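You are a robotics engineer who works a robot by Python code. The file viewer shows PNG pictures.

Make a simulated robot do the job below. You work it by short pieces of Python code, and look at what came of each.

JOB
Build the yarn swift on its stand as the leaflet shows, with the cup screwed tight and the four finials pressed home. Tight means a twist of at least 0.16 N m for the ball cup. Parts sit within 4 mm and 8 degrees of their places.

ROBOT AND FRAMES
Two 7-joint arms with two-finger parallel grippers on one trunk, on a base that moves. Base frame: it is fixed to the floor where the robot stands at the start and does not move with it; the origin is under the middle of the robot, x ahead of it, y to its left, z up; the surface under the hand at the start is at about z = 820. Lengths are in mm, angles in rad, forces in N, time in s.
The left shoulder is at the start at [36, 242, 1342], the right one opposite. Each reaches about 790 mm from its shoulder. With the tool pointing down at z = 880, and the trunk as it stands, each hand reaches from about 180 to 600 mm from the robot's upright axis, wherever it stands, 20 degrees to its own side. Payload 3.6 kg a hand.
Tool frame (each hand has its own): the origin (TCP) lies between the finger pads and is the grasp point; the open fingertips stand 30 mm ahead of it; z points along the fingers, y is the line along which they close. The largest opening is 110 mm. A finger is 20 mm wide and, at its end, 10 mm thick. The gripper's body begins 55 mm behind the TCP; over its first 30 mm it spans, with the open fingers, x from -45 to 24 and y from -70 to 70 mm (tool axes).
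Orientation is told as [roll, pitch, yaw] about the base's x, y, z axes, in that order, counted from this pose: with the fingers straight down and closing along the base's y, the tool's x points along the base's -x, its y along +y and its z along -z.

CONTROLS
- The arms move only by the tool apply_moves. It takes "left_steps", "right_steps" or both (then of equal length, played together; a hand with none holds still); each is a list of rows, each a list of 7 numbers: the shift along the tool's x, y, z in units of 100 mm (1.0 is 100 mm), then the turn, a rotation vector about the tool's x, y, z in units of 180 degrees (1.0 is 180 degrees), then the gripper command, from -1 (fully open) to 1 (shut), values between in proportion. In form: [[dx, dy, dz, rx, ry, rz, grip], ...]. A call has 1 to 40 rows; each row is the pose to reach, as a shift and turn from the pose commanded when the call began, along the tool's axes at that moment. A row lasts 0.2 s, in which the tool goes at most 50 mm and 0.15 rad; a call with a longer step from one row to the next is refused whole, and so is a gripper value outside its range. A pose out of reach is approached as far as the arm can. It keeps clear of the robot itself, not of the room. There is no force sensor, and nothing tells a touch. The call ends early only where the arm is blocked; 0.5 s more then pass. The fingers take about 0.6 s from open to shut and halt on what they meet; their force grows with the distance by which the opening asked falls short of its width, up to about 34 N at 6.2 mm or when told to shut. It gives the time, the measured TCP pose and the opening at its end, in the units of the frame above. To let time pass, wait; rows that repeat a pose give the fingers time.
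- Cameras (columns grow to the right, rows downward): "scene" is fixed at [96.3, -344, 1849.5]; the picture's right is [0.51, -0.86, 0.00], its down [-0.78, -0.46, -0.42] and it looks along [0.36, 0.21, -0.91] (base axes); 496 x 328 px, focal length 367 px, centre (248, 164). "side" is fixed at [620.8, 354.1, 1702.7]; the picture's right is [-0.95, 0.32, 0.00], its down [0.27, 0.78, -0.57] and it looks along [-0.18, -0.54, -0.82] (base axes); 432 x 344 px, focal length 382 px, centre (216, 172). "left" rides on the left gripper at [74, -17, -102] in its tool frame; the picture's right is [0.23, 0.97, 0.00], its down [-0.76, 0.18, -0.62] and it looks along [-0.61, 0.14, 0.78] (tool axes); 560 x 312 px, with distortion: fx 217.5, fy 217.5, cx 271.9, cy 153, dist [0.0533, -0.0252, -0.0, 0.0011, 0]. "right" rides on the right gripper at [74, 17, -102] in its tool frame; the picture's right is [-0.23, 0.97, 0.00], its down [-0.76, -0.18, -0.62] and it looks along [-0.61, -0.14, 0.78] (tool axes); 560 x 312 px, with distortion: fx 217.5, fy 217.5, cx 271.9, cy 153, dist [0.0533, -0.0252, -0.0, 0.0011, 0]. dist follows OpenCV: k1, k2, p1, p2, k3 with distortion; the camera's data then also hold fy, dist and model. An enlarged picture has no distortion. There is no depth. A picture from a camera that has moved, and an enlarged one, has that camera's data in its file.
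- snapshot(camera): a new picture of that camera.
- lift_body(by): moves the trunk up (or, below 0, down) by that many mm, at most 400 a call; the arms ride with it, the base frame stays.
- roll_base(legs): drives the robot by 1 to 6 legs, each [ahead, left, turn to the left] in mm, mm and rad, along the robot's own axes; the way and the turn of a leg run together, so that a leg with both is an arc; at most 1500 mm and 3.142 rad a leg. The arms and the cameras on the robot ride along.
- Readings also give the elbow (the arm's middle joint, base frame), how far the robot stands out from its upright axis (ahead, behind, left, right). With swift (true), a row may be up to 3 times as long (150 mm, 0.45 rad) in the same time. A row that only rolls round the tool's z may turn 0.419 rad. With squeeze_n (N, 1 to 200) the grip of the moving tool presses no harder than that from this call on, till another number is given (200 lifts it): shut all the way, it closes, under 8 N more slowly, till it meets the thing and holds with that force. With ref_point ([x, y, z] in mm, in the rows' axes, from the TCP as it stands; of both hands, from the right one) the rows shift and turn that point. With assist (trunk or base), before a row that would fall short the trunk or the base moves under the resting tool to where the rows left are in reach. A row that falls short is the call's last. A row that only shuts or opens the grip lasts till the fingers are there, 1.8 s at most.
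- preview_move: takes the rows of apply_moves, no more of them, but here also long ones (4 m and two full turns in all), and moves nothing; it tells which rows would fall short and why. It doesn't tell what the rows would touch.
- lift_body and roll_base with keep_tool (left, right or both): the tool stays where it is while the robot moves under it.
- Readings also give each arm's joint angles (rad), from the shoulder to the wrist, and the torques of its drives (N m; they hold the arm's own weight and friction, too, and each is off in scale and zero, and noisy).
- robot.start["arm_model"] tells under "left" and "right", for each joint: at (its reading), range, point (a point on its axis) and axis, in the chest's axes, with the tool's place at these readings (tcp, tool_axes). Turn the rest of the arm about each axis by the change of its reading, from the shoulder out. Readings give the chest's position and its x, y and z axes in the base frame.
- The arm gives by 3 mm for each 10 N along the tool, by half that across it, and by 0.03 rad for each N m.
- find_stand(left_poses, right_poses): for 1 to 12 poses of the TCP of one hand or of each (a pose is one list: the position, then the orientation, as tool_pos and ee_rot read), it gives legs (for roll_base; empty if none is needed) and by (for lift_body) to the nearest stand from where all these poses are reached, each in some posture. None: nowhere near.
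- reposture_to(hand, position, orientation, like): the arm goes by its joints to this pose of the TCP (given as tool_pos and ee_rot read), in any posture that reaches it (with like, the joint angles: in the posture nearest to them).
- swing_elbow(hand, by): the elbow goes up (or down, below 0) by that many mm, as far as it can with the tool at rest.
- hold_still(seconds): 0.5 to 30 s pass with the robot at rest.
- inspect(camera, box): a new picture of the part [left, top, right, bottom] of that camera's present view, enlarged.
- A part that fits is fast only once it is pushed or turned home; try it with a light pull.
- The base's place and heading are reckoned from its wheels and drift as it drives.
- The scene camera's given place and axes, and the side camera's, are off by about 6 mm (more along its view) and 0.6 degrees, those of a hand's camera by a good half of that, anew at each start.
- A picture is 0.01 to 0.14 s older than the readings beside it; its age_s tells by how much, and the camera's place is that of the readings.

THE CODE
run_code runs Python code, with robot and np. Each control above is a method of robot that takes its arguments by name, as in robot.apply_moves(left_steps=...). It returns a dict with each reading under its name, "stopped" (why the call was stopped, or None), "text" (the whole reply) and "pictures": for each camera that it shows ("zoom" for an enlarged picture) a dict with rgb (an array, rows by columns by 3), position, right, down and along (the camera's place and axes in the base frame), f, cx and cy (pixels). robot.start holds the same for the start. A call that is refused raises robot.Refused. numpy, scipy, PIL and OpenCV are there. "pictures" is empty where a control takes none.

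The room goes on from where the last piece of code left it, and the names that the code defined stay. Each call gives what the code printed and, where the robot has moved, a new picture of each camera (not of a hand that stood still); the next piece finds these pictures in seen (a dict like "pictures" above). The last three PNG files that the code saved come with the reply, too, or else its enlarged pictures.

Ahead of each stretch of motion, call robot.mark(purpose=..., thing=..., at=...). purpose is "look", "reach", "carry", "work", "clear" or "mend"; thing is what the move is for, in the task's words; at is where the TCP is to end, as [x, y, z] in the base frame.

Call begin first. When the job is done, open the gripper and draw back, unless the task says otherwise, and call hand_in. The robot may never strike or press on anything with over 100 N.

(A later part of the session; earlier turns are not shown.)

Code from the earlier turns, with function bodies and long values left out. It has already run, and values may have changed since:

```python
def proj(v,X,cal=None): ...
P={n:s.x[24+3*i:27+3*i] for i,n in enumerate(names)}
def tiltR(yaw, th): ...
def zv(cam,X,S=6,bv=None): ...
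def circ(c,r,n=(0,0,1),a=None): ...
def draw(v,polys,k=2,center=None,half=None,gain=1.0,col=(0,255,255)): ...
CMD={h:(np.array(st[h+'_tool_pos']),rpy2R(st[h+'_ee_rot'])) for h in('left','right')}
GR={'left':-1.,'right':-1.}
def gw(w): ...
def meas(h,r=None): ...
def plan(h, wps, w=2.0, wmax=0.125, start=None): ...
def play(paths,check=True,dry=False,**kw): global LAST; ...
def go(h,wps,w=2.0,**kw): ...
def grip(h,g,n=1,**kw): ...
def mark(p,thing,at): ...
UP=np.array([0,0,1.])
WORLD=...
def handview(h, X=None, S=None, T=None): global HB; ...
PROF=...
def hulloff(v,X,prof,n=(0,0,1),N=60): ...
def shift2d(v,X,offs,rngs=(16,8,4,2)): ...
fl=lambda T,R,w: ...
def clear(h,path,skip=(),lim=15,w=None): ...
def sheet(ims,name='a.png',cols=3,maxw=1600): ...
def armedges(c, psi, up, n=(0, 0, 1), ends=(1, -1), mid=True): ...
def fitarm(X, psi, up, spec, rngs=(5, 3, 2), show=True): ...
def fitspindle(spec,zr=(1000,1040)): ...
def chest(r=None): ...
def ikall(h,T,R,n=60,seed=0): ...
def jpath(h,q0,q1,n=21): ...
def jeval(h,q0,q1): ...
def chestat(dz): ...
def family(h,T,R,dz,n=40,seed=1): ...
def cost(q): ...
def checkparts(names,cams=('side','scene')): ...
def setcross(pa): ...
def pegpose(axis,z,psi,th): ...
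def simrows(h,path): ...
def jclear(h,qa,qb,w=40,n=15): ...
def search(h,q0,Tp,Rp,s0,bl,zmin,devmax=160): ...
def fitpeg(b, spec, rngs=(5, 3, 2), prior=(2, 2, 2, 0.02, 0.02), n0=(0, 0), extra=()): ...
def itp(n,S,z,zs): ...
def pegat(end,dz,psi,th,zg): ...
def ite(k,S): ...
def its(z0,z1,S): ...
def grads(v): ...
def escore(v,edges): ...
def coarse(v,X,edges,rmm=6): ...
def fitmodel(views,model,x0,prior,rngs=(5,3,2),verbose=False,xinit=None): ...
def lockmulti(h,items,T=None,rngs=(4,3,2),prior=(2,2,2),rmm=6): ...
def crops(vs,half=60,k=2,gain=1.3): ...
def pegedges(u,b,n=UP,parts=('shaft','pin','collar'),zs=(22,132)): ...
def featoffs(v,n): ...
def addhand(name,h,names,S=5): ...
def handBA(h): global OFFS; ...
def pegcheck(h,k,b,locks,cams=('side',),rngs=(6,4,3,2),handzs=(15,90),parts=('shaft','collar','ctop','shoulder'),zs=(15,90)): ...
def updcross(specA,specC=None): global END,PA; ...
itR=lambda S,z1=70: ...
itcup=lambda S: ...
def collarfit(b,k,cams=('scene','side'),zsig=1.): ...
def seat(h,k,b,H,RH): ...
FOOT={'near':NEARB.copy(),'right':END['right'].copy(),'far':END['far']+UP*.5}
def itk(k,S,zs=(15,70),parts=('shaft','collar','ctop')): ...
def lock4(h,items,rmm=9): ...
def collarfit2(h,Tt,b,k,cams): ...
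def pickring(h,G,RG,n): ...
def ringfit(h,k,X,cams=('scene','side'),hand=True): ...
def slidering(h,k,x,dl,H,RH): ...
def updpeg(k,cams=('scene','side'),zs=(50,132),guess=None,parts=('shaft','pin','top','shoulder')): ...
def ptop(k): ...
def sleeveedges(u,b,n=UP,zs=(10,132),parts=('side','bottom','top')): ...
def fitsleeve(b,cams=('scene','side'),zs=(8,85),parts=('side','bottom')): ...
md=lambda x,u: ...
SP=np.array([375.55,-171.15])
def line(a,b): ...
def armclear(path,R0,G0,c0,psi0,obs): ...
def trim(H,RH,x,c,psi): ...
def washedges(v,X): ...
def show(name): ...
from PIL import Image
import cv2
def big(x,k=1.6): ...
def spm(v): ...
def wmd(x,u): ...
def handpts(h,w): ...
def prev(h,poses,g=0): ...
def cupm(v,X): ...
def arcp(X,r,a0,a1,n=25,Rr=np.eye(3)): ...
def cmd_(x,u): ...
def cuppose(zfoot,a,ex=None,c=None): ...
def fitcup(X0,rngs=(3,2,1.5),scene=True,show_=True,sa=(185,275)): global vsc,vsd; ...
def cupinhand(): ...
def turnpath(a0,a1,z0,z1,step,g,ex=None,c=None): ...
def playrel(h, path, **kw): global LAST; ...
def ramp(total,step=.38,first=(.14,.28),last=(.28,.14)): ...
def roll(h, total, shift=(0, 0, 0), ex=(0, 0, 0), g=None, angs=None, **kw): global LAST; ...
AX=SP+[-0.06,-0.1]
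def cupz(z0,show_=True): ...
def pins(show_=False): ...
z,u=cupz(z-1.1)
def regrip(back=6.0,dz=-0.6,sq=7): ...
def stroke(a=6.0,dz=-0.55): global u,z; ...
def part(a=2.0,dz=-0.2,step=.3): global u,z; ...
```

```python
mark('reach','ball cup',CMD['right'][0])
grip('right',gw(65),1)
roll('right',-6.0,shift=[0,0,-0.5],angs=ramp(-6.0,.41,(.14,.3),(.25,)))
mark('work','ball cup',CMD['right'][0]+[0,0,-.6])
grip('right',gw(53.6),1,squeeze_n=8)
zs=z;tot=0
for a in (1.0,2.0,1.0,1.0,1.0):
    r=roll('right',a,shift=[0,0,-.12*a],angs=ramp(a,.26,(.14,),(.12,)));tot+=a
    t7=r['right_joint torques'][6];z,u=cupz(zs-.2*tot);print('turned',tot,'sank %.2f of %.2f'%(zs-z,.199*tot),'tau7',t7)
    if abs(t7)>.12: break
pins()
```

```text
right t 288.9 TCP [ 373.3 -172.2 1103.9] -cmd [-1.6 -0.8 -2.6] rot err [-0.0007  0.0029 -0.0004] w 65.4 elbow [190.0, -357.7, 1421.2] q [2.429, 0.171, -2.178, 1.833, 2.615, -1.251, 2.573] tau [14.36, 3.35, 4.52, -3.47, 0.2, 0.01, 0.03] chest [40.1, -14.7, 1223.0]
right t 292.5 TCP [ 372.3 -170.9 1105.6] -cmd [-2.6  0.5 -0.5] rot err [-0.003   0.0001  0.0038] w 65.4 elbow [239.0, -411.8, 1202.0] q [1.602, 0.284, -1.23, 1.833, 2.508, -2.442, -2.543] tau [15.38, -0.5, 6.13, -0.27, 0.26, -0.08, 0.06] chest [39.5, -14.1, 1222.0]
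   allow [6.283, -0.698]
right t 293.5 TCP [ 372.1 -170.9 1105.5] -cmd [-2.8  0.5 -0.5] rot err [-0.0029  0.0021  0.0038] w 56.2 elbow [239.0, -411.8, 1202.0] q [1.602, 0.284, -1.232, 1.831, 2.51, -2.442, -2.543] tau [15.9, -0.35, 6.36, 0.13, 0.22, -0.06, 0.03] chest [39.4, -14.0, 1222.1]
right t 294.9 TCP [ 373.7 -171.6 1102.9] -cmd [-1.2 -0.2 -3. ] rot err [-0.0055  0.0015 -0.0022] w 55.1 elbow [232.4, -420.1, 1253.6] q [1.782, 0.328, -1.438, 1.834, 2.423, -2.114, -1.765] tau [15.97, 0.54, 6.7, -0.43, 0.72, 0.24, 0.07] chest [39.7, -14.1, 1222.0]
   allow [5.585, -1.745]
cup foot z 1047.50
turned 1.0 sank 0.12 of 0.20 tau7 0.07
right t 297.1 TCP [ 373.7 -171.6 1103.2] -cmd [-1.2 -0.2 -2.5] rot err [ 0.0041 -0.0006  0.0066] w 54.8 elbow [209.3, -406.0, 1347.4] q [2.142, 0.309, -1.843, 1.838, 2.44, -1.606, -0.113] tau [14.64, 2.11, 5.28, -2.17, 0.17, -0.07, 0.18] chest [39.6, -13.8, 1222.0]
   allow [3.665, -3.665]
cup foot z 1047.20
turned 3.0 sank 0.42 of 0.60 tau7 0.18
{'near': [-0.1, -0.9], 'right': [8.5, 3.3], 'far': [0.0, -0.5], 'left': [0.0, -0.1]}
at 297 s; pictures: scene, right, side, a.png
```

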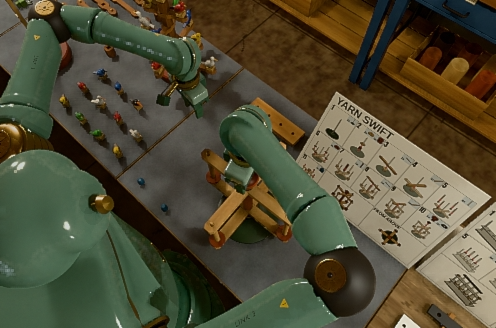

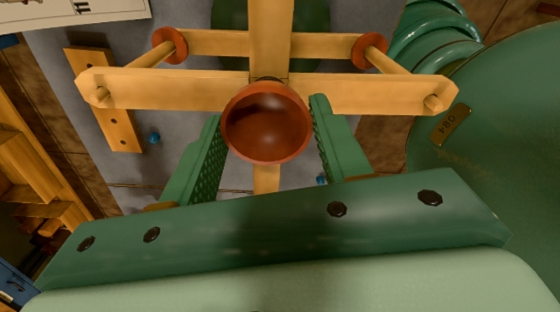

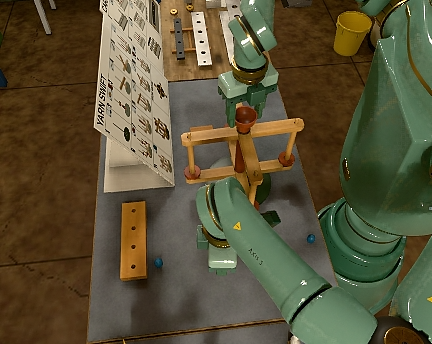

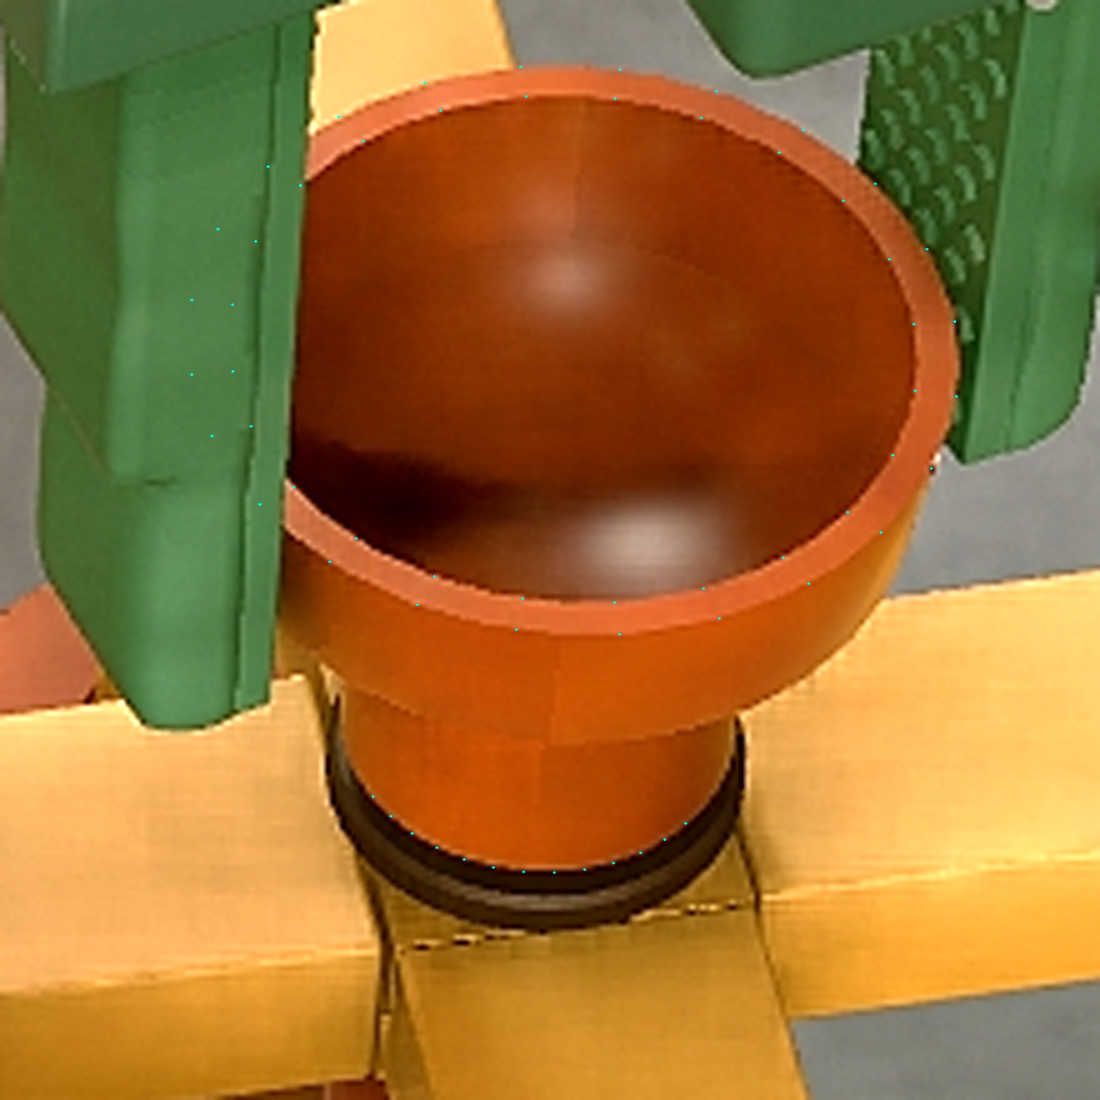

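```python
def strip(zr,n=3):
    out=[]
    for i in range(n):
        u=zv('side',np.r_[SP,1067.],6);a=np.radians(np.arange(25,115,.25));g=u['rgb'].astype('float32')
        rows=[]
        for dz in np.linspace(3,10,20):
            uv=proj(u,np.stack([AX[0]+27.7*np.cos(a),AX[1]+27.7*np.sin(a),0*a+zr-dz],1))-.5
            rows.append(cv2.remap(g,uv[None,:,0].astype('float32'),uv[None,:,1].astype('float32'),cv2.INTER_CUBIC)[0])
        out.append(np.array(rows))
    return np.mean(out,0)
def showstrips(ss):
    ims=[]
    for s in ss:
        g=s[...,0]+s[...,1];g=g-cv2.GaussianBlur(g,(0,0),12);ims.append(np.clip(128+g*14,0,255).astype('uint8'));ims.append(np.zeros((2,g.shape[1]),'uint8'))
    im=cv2.resize(np.vstack(ims),None,fx=4,fy=5,interpolation=cv2.INTER_CUBIC);Image.fromarray(im).save('b.png')
ST=[strip(z)]
mark('work','ball cup',CMD['right'][0])
grip('right',1,1,squeeze_n=16)
ST.append(strip(z))
r=roll('right',.2,angs=[.06,.13,.2])
ST.append(strip(z));showstrips(ST)
z,u=cupz(z);pins()
```

```text
right t 297.6 TCP [ 373.6 -171.7 1103.2] -cmd [-1.3 -0.3 -2.5] rot err [ 0.0022 -0.0018  0.0006] w 54.6 elbow [209.3, -406.0, 1347.4] q [2.142, 0.311, -1.843, 1.838, 2.44, -1.606, -0.113] tau [14.11, 2.22, 5.08, -2.18, 0.27, -0.37, -0.01] chest [39.5, -13.7, 1222.1]
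right t 298.6 TCP [ 373.7 -171.6 1103.1] -cmd [-1.2 -0.2 -2.6] rot err [0.0041 0.0006 0.0046] w 54.5 elbow [212.7, -403.2, 1353.3] q [2.178, 0.297, -1.885, 1.834, 2.456, -1.564, 0.052] tau [15.4, 2.24, 5.88, -2.19, 0.36, -0.09, 0.19] chest [39.6, -13.9, 1222.0]
   allow [3.491, -4.014]
cup foot z 1047.15
{'near': [-0.1, -1.0], 'right': [-9.2, -7.8], 'far': [0.0, -0.4], 'left': [-0.1, -0.0]}
at 299 s; pictures: scene, right, side, b.png, a.png
```

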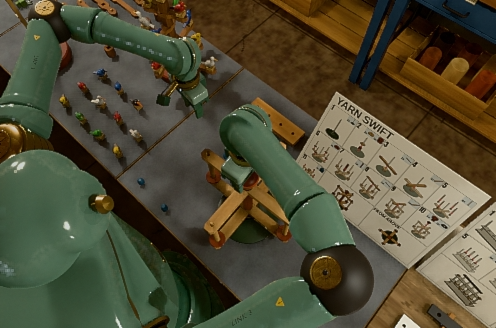

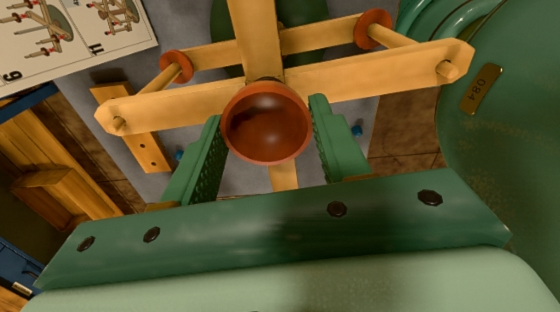

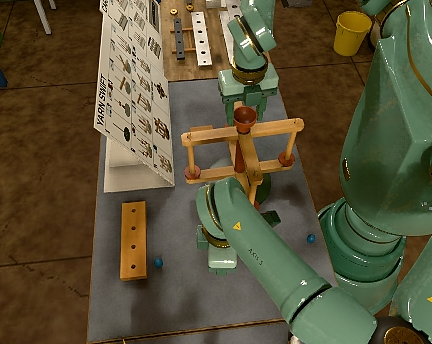

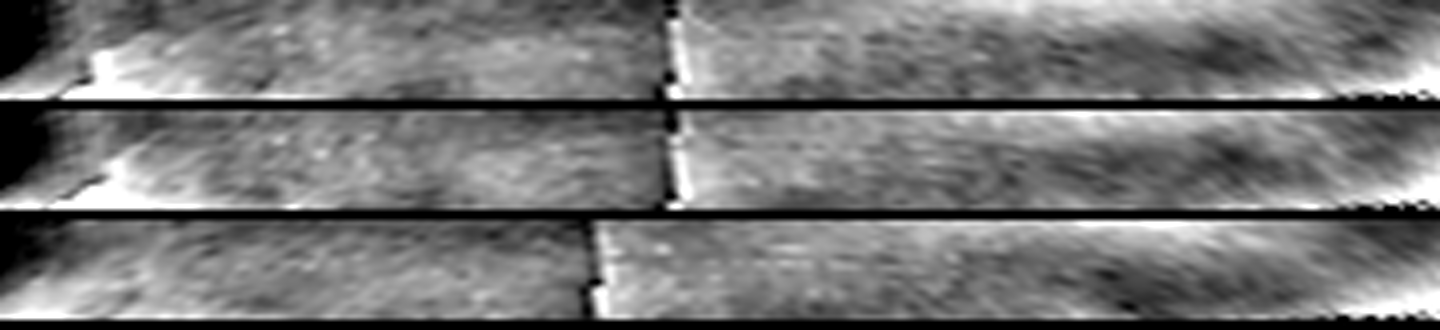

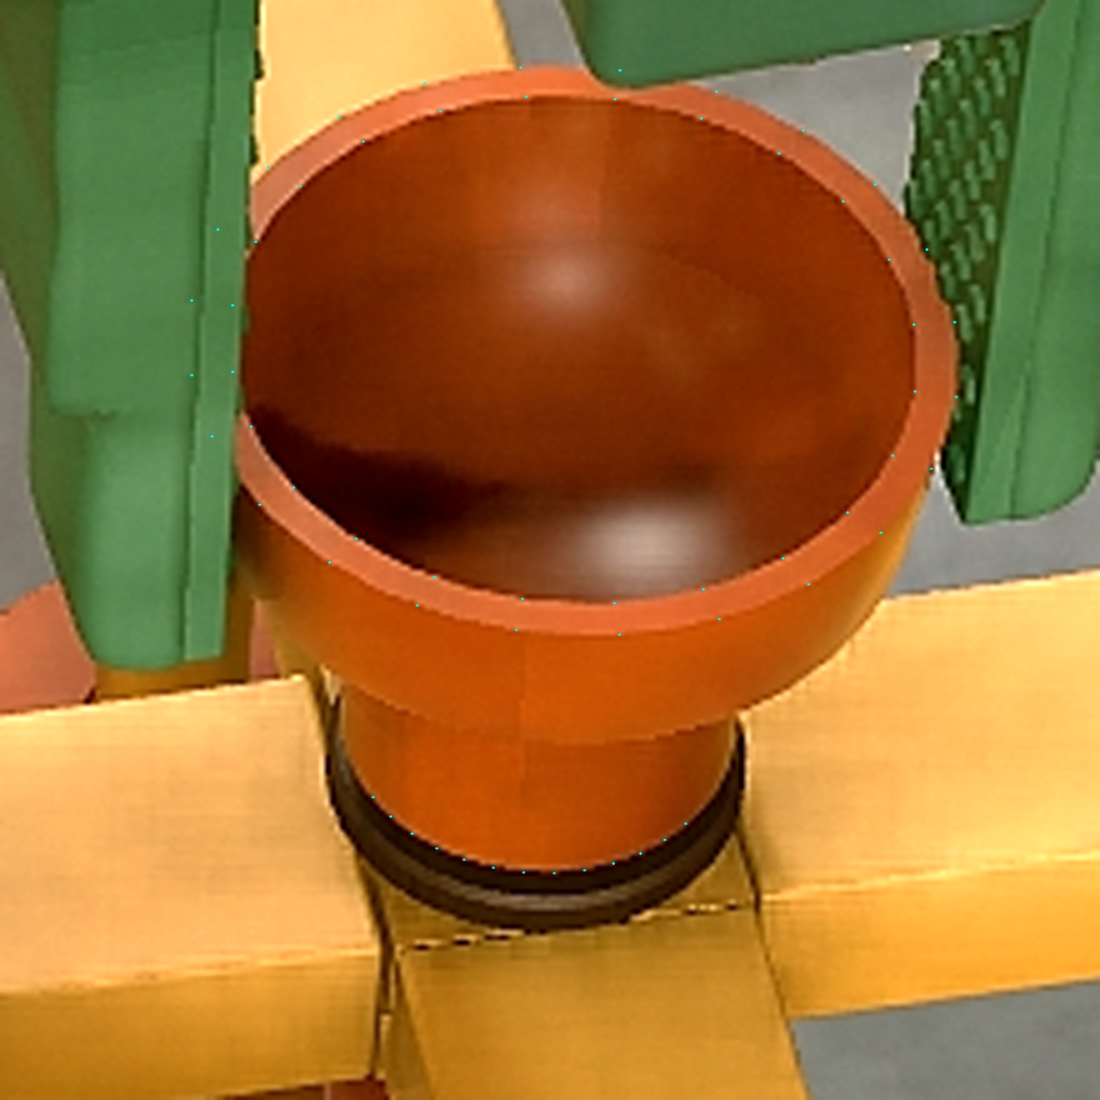

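```python
mark('work','ball cup',CMD['right'][0])
r=roll('right',.2,angs=[0,0,.06,.13,.2],squeeze_n=28)
ST.append(strip(z));showstrips(ST)
z,u=cupz(z,False);pins()
```

```text
right t 300.2 TCP [ 373.7 -171.5 1103. ] -cmd [-1.2 -0.1 -2.7] rot err [-0.0023  0.0028  0.0046] w 52.5 elbow [209.1, -396.7, 1365.4] q [2.213, 0.281, -1.927, 1.831, 2.471, -1.522, 0.218] tau [15.7, 1.88, 5.91, -3.27, -0.07, -0.05, 0.05] chest [39.3, -13.9, 1222.0]
   allow [3.316, -4.189]
cup foot z 1047.15
{'near': [-0.2, -1.0], 'right': [-10.6, -8.8], 'far': [0.0, -0.4], 'left': [-0.0, -0.0]}
at 300 s; pictures: scene, right, side, b.png
```

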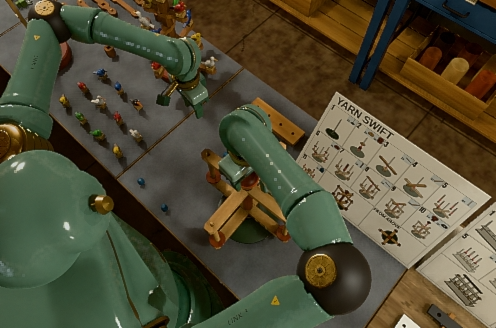

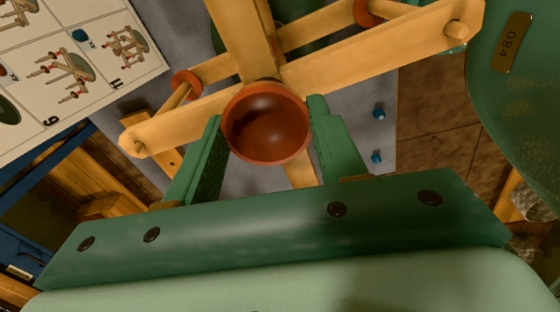

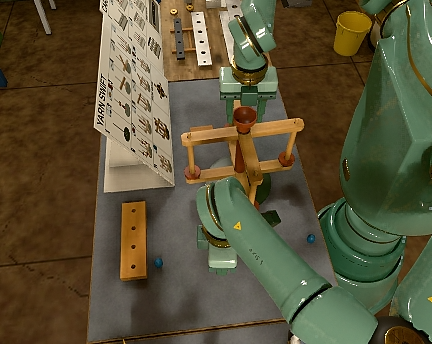

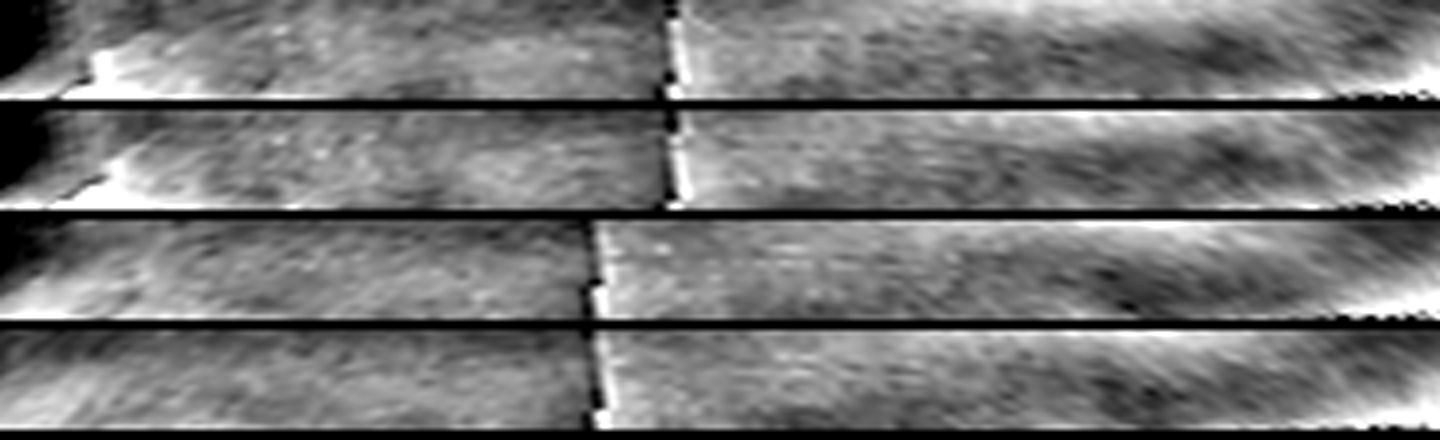

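```python
mark('work','ball cup',CMD['right'][0])
r=roll('right',.1,angs=[.05,.1])
ST.append(strip(z));showstrips(ST)
z,u=cupz(z,False);pins()
print([robot.snapshot(camera='side').get('right_joint torques') for i in range(3)])
```

```text
right t 301.0 TCP [ 373.8 -171.5 1103. ] -cmd [-1.1 -0.1 -2.7] rot err [-0.0022 -0.0001  0.0086] w 52.4 elbow [208.4, -394.2, 1368.4] q [2.231, 0.274, -1.946, 1.833, 2.477, -1.497, 0.297] tau [15.19, 2.82, 6.11, -3.79, 0.25, 0.09, 0.23] chest [39.1, -14.1, 1222.0]
   allow [3.142, -4.189]
cup foot z 1047.14
{'near': [-0.2, -0.9], 'right': [-5.4, 12.7], 'far': [0.0, -0.5], 'left': [-0.0, -0.1]}
[None, None, None]
at 301 s; pictures: scene, right, side, b.png
```

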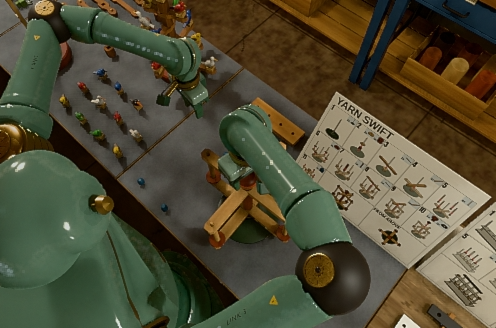

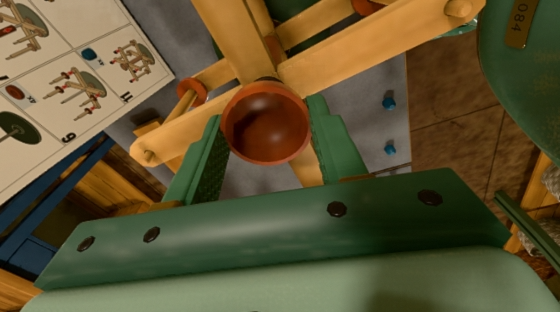

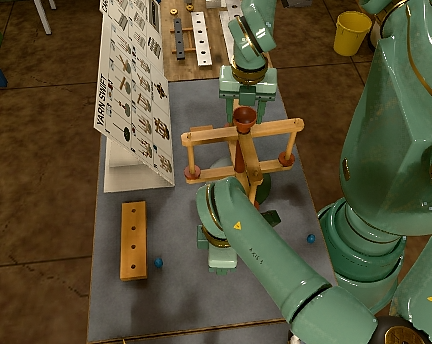

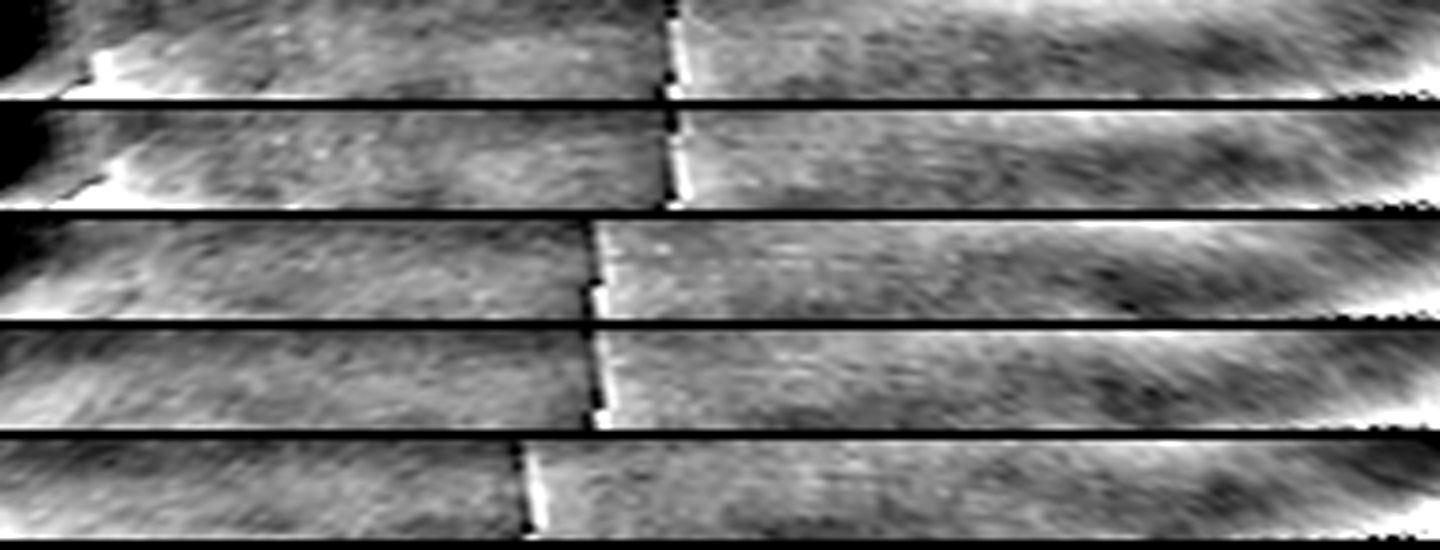

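```python
mark('work','ball cup',CMD['right'][0])
r=roll('right',.18,angs=[.06,.12,.18])
ST.append(strip(z));showstrips(ST)
z,u=cupz(z,False);pins()
```

```text
right t 301.9 TCP [ 373.6 -171.7 1103.1] -cmd [-1.3 -0.3 -2.6] rot err [-0.0017  0.0011  0.0276] w 53.5 elbow [206.2, -391.7, 1375.8] q [2.26, 0.265, -1.979, 1.834, 2.491, -1.463, 0.429] tau [15.04, 1.91, 5.35, -2.97, 0.89, 0.41, 0.73] chest [39.7, -14.2, 1222.0]
   allow [2.967, -4.363]
cup foot z 1047.15
{'near': [-0.1, -1.1], 'right': [-0.8, 5.5], 'far': [0.0, -0.3], 'left': [0.0, -0.0]}
at 302 s; pictures: scene, right, side, b.png
```

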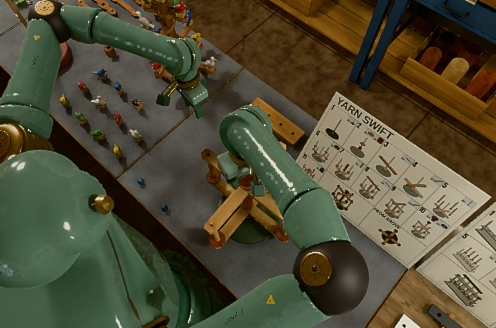

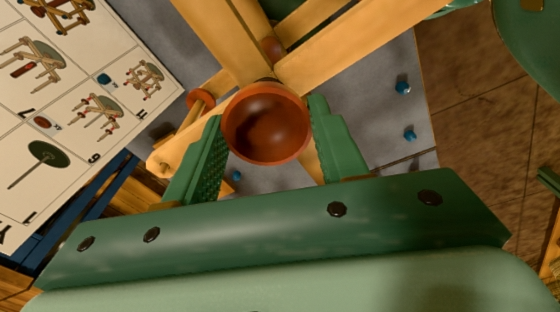

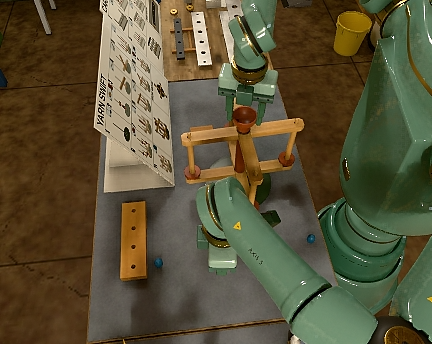

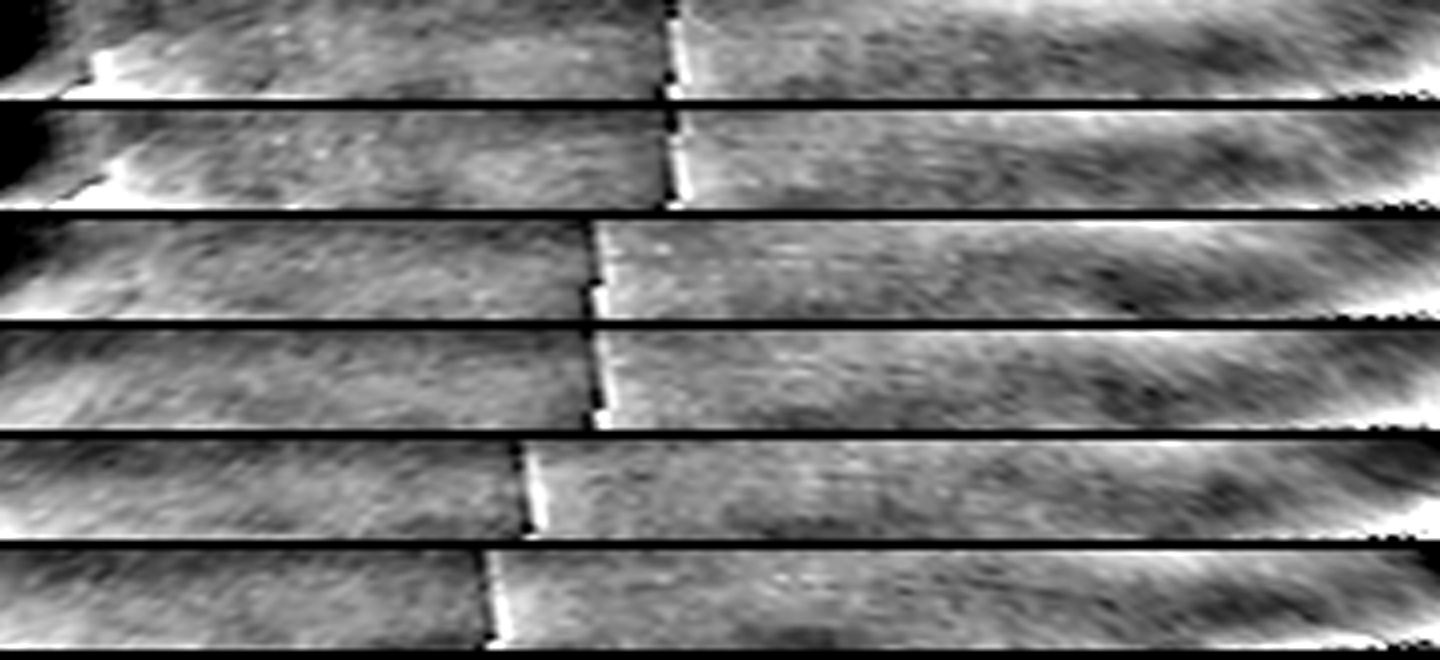

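```python
WORLD['cup']=('cyl',SP.copy(),28,1047,1089.2)
ims=[]
for k in ['F1','F2','F3','F4']:
    for c in('scene','side'):
        u=zv(c,P[k],6);ims.append(draw(u,[P[k]+hulloff(u,P[k],PROF['finial']),circ(P[k],3.9)],3,center=P[k]-UP*10,half=60,gain=1.5))
sheet(ims,'a.png',4)
print({k:P[k].round(1) for k in ['F1','F2','F3','F4']})
print(CMD['left'][0],meas('left')[0])
for k in ['F1','F2','F3','F4']:
    for a in(10,50):
        print(k,a,prev('left',[(np.r_[P[k][:2],900.],tiltR(a,0)),(np.r_[P[k][:2],852.],tiltR(a,0))])[:260])
for k in FOOT:
    for a in(10,50):
        print(k,a,prev('left',[(np.r_[430,-60,1110.],tiltR(a,0)),(np.r_[ptop(k)[:2],1110.],tiltR(a,0)),(np.r_[ptop(k)[:2],1068.],tiltR(a,0))])[:260])
```

```text
{'F1': array([639.9, -13.7, 838.5]), 'F2': array([499.5, -19.9, 838.5]), 'F3': array([263.9,  46.9, 838.5]), 'F4': array([296. , 156.9, 838.5])}
[ 515.   85. 1010.] [ 513.8   85.3 1008.6]
F1 10 every row is in reach
F1 50 every row is in reach
F2 10 every row is in reach
F2 50 every row is in reach
F3 10 left hand would fall short: row 1 (row 1: the arm would meet the robot's body; short by 19.0 mm and 0.035 rad; another posture of the arm reaches the last pose; with assist the robot looks for a place from which the rows are in reach)
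F3 50 left hand would fall short: row 1, 2 (row 1: joint 7 at its end (1 is at the shoulder); short by 78.0 mm and 0.349 rad; another posture of the arm reaches the last pose; with assist the robot looks for a place from which the rows are in reach)
F4 10 left hand would fall short: row 1, 2 (row 1: joint 4 at its end (1 is at the shoulder); short by 65.0 mm and 0.14 rad; the last pose is in reach with the trunk moved by 50.0 mm; with assist the robot looks for a place from which the rows are in reach)
F4 50 left hand would fall short: row 1, 2 (row 1: joint 4 at its end (1 is at the shoulder); short by 66.0 mm and 0.314 rad; the last pose is in reach with the trunk moved by 50.0 mm; with assist the robot looks for a place from which the rows are in reach)
near 10 left hand would fall short: row 2, 3 (row 2: the arm would meet the other arm; short by 155.0 mm and 0.0 rad; another posture of the arm reaches the last pose; with assist the robot looks for a place from which the rows are in reach)
near 50 left hand would fall short: row 2, 3 (row 2: the arm would meet the other arm; short by 181.0 mm and 0.0 rad; another posture of the arm reaches the last pose; with assist the robot looks for a place from which the rows are in reach)
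right 10 left hand would fall short: row 2, 3 (row 2: the arm would meet the other arm; short by 214.0 mm and 0.0 rad; the last pose is in reach with the trunk moved by -250.0 mm; with assist the robot looks for a place from which the rows are in reach)
right 50 left hand would fall short: row 2, 3 (row 2: the arm would meet the other arm; short by 230.0 mm and 0.0 rad; the last pose is in reach with the trunk moved by -250.0 mm; with assist the robot looks for a place from which the rows are in reach)
far 10 left hand would fall short: row 2 (row 2: the arm would meet the other arm; short by 95.0 mm and 0.0 rad; another posture of the arm reaches the last pose; with assist the robot looks for a place from which the rows are in reach)
far 50 every row is in reach
left 10 every row is in reach
left 50 every row is in reach
at 302 s; pictures: scene, side, a.png
```

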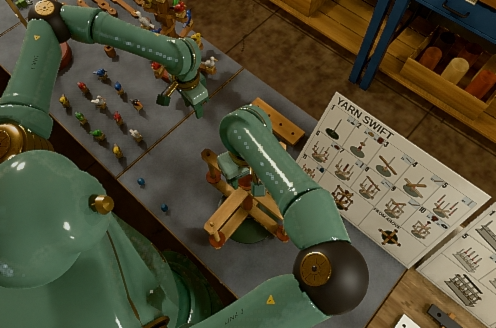

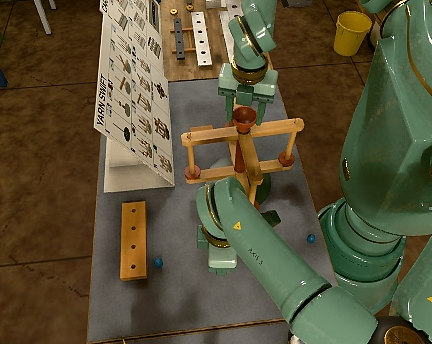

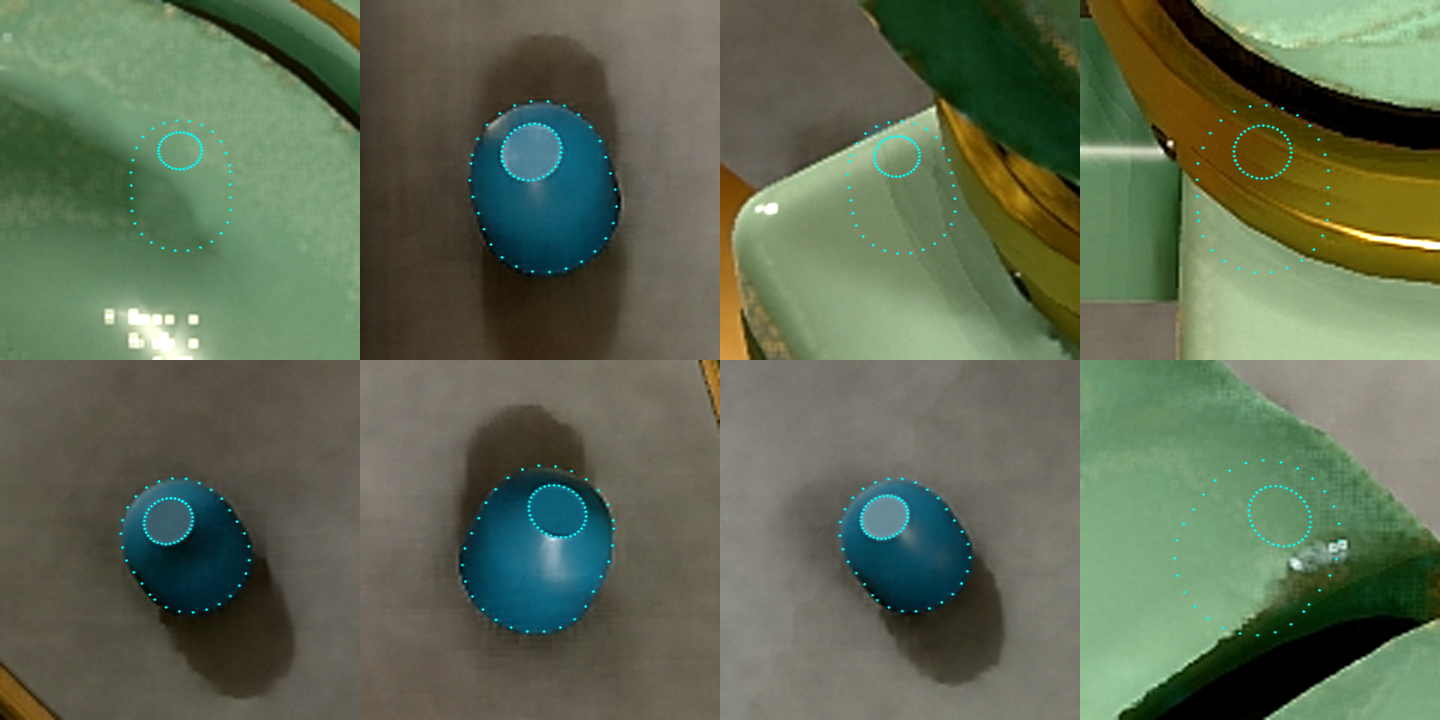

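```python
T0,R0=CMD['right']
print('right heading',np.degrees(np.arctan2(-R0[1,0],-R0[0,0])))
g0=GR['right'];GR['right']=gw(72)
PR=np.array([330,-470,1090.])
pr=plan('right',[(T0+UP*32,R0,gw(72),16),(T0+[-8,-50,42],R0,None,40),(PR+[10,80,40],tiltR(30,0),None,45),(PR,tiltR(20,0),None,35)],w=2)
GR['right']=g0
clear('right',pr,lim=25)
ZG=818.2+4+30
for a in (10,30,50):
    Rf=tiltR(a,0);G=np.r_[P['F2'][:2],ZG]
    pl=plan('left',[(np.r_[512,10,950],tiltR(a*.8-4,0),gw(36),30),(G+UP*30,Rf,None,22)],w=2)
    clear('left',pl+[(G,Rf,gw(36))],skip=('F2',),lim=35)
    for k in FOOT:
        X=ptop(k)[:2];pp=plan('left',[(np.r_[512,-10,1110],Rf,gw(18),45),(np.r_[X,1110],Rf,None,45),(np.r_[X,1075],Rf,None,45)],start=(G,Rf))
        print('   ',k,end=' ');clear('left',pl+pp,skip=('F2','peg'+k[0].upper(),'upB','upD'),lim=12)
```

```text
right heading 56.22760378502874
right 12 rows; near: {('finger', 'cup'): (7.6, 0)} ik True q [ 2.36  0.94 -2.29  1.78  2.4  -1.63  0.45] elbow [  51. -531. 1330.]
left 10 rows; near: {('cam', 'pegL'): (-3.0, 8), ('cam', 'upD'): (-6.1, 5), ('bracket', 'pegL'): (10.0, 8), ('bracket', 'upD'): (6.9, 5), ('finger', 'table'): (4.0, 9), ('wrist', 'upD'): (34.5, 9)} ik True q [ 1.57  0.52 -1.99  1.6   1.81 -1.3   2.03] elbow [ 450.  232. 1175.]
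    near left 25 rows; near: {('cam', 'pegL'): (-3.0, 8), ('bracket', 'pegL'): (10.0, 8)} ik True q [ 2.22 -0.01 -1.82  1.98  2.38 -1.37  2.75] elbow [ 386.   82. 1370.]
    right left 25 rows; near: {('cam', 'pegL'): (-3.0, 8), ('bracket', 'pegL'): (10.0, 8), ('finger', 'cup'): (-3.1, 20)} ik True q [ 2.   -0.33 -1.84  1.07  2.53 -1.68  2.35] elbow [ 355.   -7. 1301.]
    far left 22 rows; near: {('cam', 'pegL'): (-3.0, 8), ('bracket', 'pegL'): (10.0, 8)} ik True q [ 1.96  0.04 -1.87  1.15  2.46 -1.72  2.09] elbow [ 421.   87. 1295.]
    left left 21 rows; near: {} ik True q [ 2.13  0.49 -1.9   2.05  2.32 -1.55  2.43] elbow [ 432.  231. 1333.]
left 13 rows; near: {('cam', 'pegL'): (14.7, 7), ('cam', 'upD'): (8.5, 7), ('bracket', 'pegL'): (27.7, 7), ('bracket', 'upD'): (21.5, 7), ('finger', 'table'): (4.0, 12), ('wrist', 'upD'): (34.5, 12)} ik True q [ 1.6   0.5  -2.03  1.6   1.82 -1.26  2.37] elbow [ 451.  229. 1183.]
    near left 28 rows; near: {} ik True q [ 2.35 -0.05 -1.92  1.98  2.44 -1.2   2.97] elbow [ 362.   79. 1402.]
    right left 28 rows; near: {('finger', 'cup'): (-0.8, 23)} ik True q [ 2.02 -0.33 -1.87  1.07  2.55 -1.66  2.68] elbow [ 353.   -8. 1305.]
    far left 25 rows; near: {} ik True q [ 1.98  0.03 -1.9   1.15  2.49 -1.69  2.42] elbow [ 419.   86. 1300.]
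    left left 24 rows; near: {} ik True q [ 2.17  0.48 -1.95  2.05  2.33 -1.5   2.75] elbow [ 428.  229. 1343.]
left 15 rows; near: {('cam', 'pegL'): (28.4, 7), ('cam', 'upD'): (26.1, 7), ('finger', 'table'): (4.0, 14), ('wrist', 'upD'): (34.5, 14)} ik True q [ 1.64  0.49 -2.08  1.6   1.83 -1.22  2.71] elbow [ 452.  224. 1190.]
    near left 30 rows; near: {} ik True q [ 2.61 -0.17 -2.1   1.98  2.69 -0.92  2.98] elbow [ 298.   65. 1451.]
    right left 30 rows; near: {('finger', 'cup'): (-2.4, 25)} ik True q [ 2.09 -0.36 -1.97  1.07  2.64 -1.58  2.96] elbow [ 344.  -11. 1320.]
    far left 27 rows; near: {} ik True q [ 2.    0.02 -1.94  1.15  2.51 -1.66  2.75] elbow [ 417.   85. 1306.]
    left left 26 rows; near: {} ik True q [ 2.3   0.42 -2.1   2.05  2.36 -1.34  2.98] elbow [ 412.  219. 1376.]
at 302 s; pictures: none, as the robot has not moved
```

```python
mark('clear','ball cup',PR)
grip('right',gw(72),1,squeeze_n=200)
ST.append(strip(z));showstrips(ST[-3:])
Rf=tiltR(50,0);G=np.r_[P['F2'][:2],ZG]
pl=plan('left',[(np.r_[520,0,950],tiltR(40,0),gw(36),30),(G+UP*30,Rf,None,22)],w=2)
clear('left',pl,skip=('F2',),lim=35)
mark('reach','finial',G+UP*30)
play({'left':pl,'right':pr})
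z,u=cupz(z,False)
itF=lambda k,S:(P[k],S,lambda v:[P[k]+hulloff(v,P[k],PROF['finial']),circ(P[k],3.9)])
d,vs=lockmulti('left',[itF('F2',5)])
sheet([draw(vs[0],vs[0]['edges']+fl(vs[0]['T'],vs[0]['Rt'],36),1.4,gain=1.4),draw(u,[],2,gain=1.3)],'a.png',2)
```

```text
right t 302.5 TCP [ 374.2 -171.9 1102.9] -cmd [-0.7 -0.5 -2.8] rot err [-0.0006  0.0028  0.0016] w 72.3 elbow [204.2, -393.1, 1378.0] q [2.264, 0.262, -1.984, 1.831, 2.494, -1.457, 0.449] tau [14.95, 1.43, 5.16, -2.98, 0.28, 0.0, 0.06] chest [39.6, -14.0, 1222.1]
left 14 rows; near: {('cam', 'upD'): (33.9, 7), ('finger', 'table'): (34.0, 13)} ik True q [ 1.71  0.51 -2.08  1.66  1.89 -1.26  2.73] elbow [ 453.  230. 1211.]
left t 305.7 TCP [497.4 -20.4 880.4] -cmd [-2.1 -0.5 -1.8] rot err [0.0021 0.0009 0.0023] w 36.7 elbow [453.1, 230.9, 1208.7] q [1.702, 0.513, -2.072, 1.667, 1.885, -1.271, 2.738] tau [15.04, 0.06, 6.38, 0.52, -0.33, 0.26, 0.03] chest [41.6, -15.4, 1222.5]
right t 305.7 TCP [ 328.9 -469.3 1088.4] -cmd [-1.1  0.7 -1.6] rot err [-0.0054  0.0002 -0.0031] w 72.3 elbow [46.7, -539.1, 1315.6] q [2.285, 0.986, -2.168, 1.798, 2.381, -1.714, 0.518] tau [13.7, -4.73, 6.43, -1.78, 0.22, -0.07, -0.01] chest [41.6, -15.4, 1222.5]
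cup foot z 1047.14
  tool shift [ 0.99  0.13 -3.04] raw [[-0.4, 1.1, 0.4]]
at 306 s; pictures: scene, right, left, side, b.png, a.png
```

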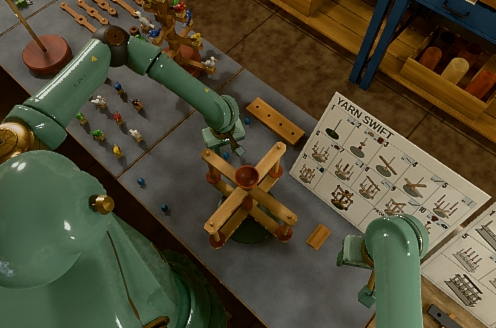

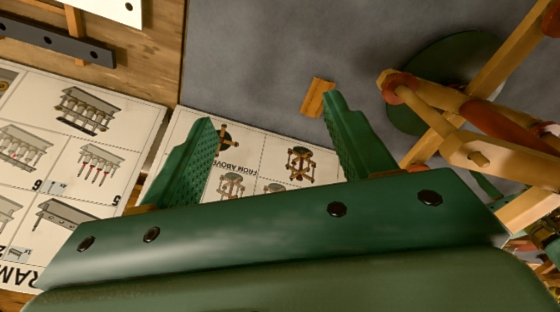

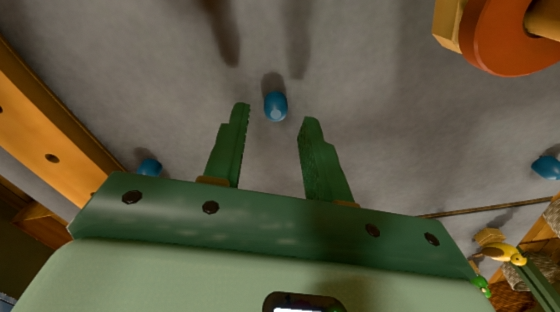

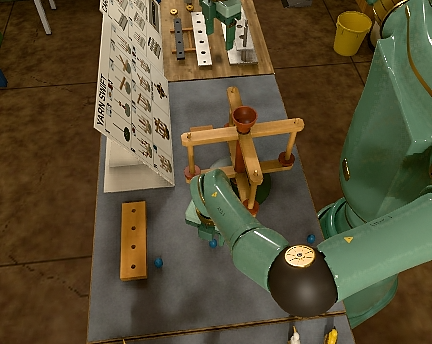

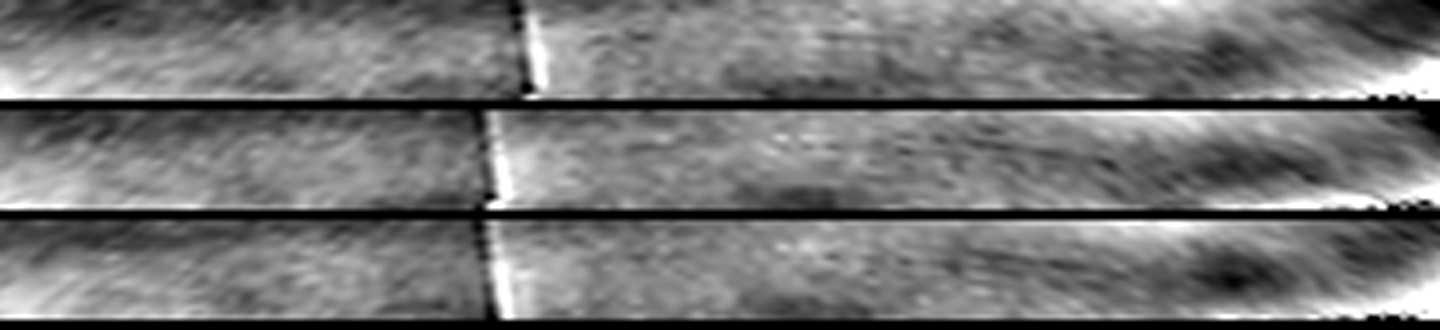

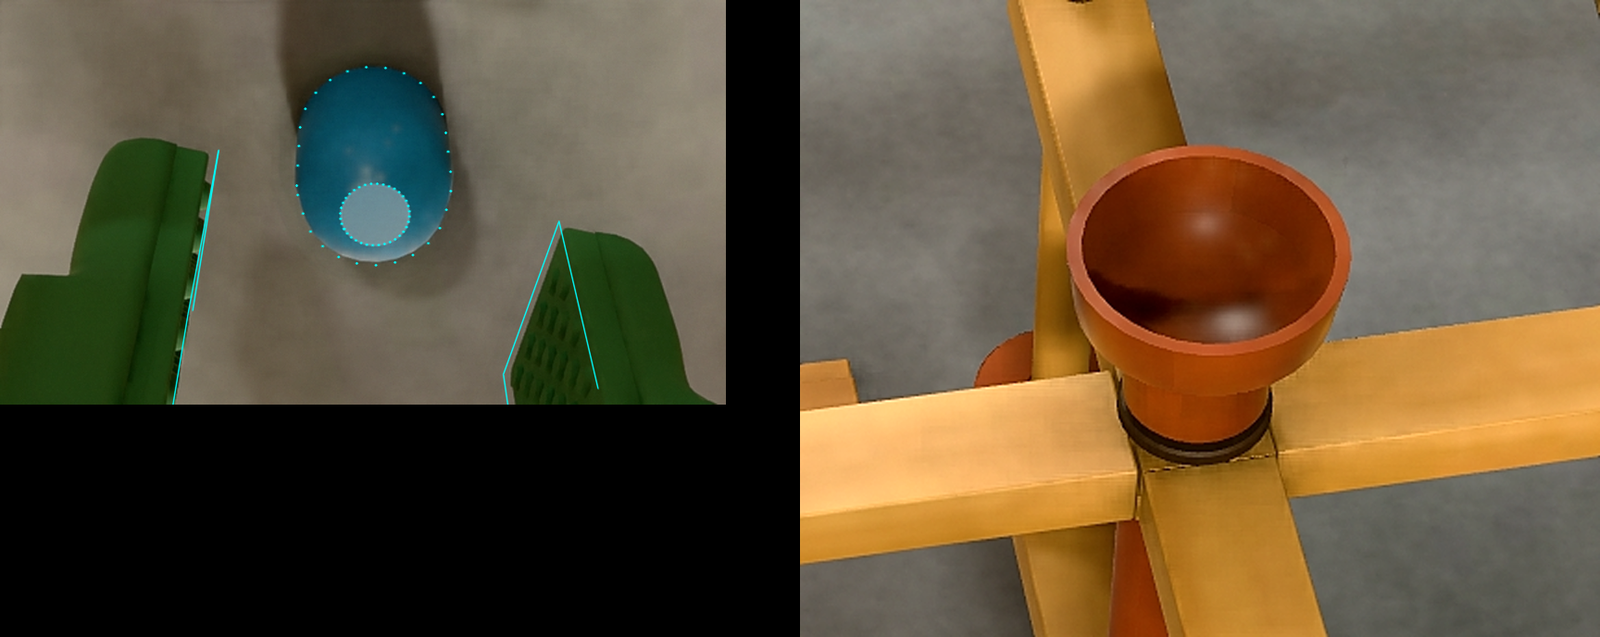

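```python
ims=[]
for k in ['far','right','near','left']: ims+=updpeg(k,parts=('pin','top'))
sheet(ims,'b.png',4)
CMD['left']=(CMD['left'][0]+np.array([0.4,-0.4,-1.5]),Rf)
mark('reach','finial',G)
go('left',[(G,Rf,gw(30),11)],w=1.5)
def fininhand(h='left',S=5):
    T,R=CMD[h];X=T+R@[0,0,13.7];v=handview(h,X+R@[0,0,8],S,T=(T,R));v['rk']=2
    o=hulloff(v,X,PROF['finial'])
    X1=shift2d(v,X,[o,circ(X,3.9)-X],(14,6,3,2))
    print('finial top in hand (at nominal depth)',((X1-T)@R).round(2));v['edges']=[X1+o,circ(X1,3.9)];return v,X1
v,X1=fininhand()
u=zv('side',G-UP*25,6)
sheet([draw(v,v['edges']+fl(*CMD['left'],30),1.4,gain=1.4),draw(u,fl(*CMD['left'],30),2,gain=1.3)],'a.png',2)
```

```text
peg foot [ 498.37 -189.83  885.21] lean [-0.0005 -0.001 ]
    far top [ 498.29 -189.99 1053.61]
peg foot [ 351.95 -295.2   885.31] lean [-0.0022  0.0008]
    right top [ 351.59 -295.07 1053.71]
peg foot [ 255.14 -147.71  885.06] lean [-0.0018  0.0033]
    near top [ 254.84 -147.15 1053.46]
peg foot [398.82 -43.94 884.91] lean [-0.0007  0.0036]
    left top [ 398.7   -43.33 1053.31]
left t 307.3 TCP [497.5 -18.9 851.7] -cmd [-2.   1.  -0.5] rot err [0.0045 0.0054 0.0023] w 30.4 elbow [452.1, 224.4, 1191.3] q [1.637, 0.494, -2.079, 1.614, 1.836, -1.23, 2.717] tau [15.45, 0.12, 5.95, 0.63, -0.36, 0.26, 0.09] chest [41.6, -15.4, 1222.5]
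finial top in hand (at nominal depth) [ 0.43  0.58 13.89]
at 307 s; pictures: scene, left, side, b.png, a.png
```

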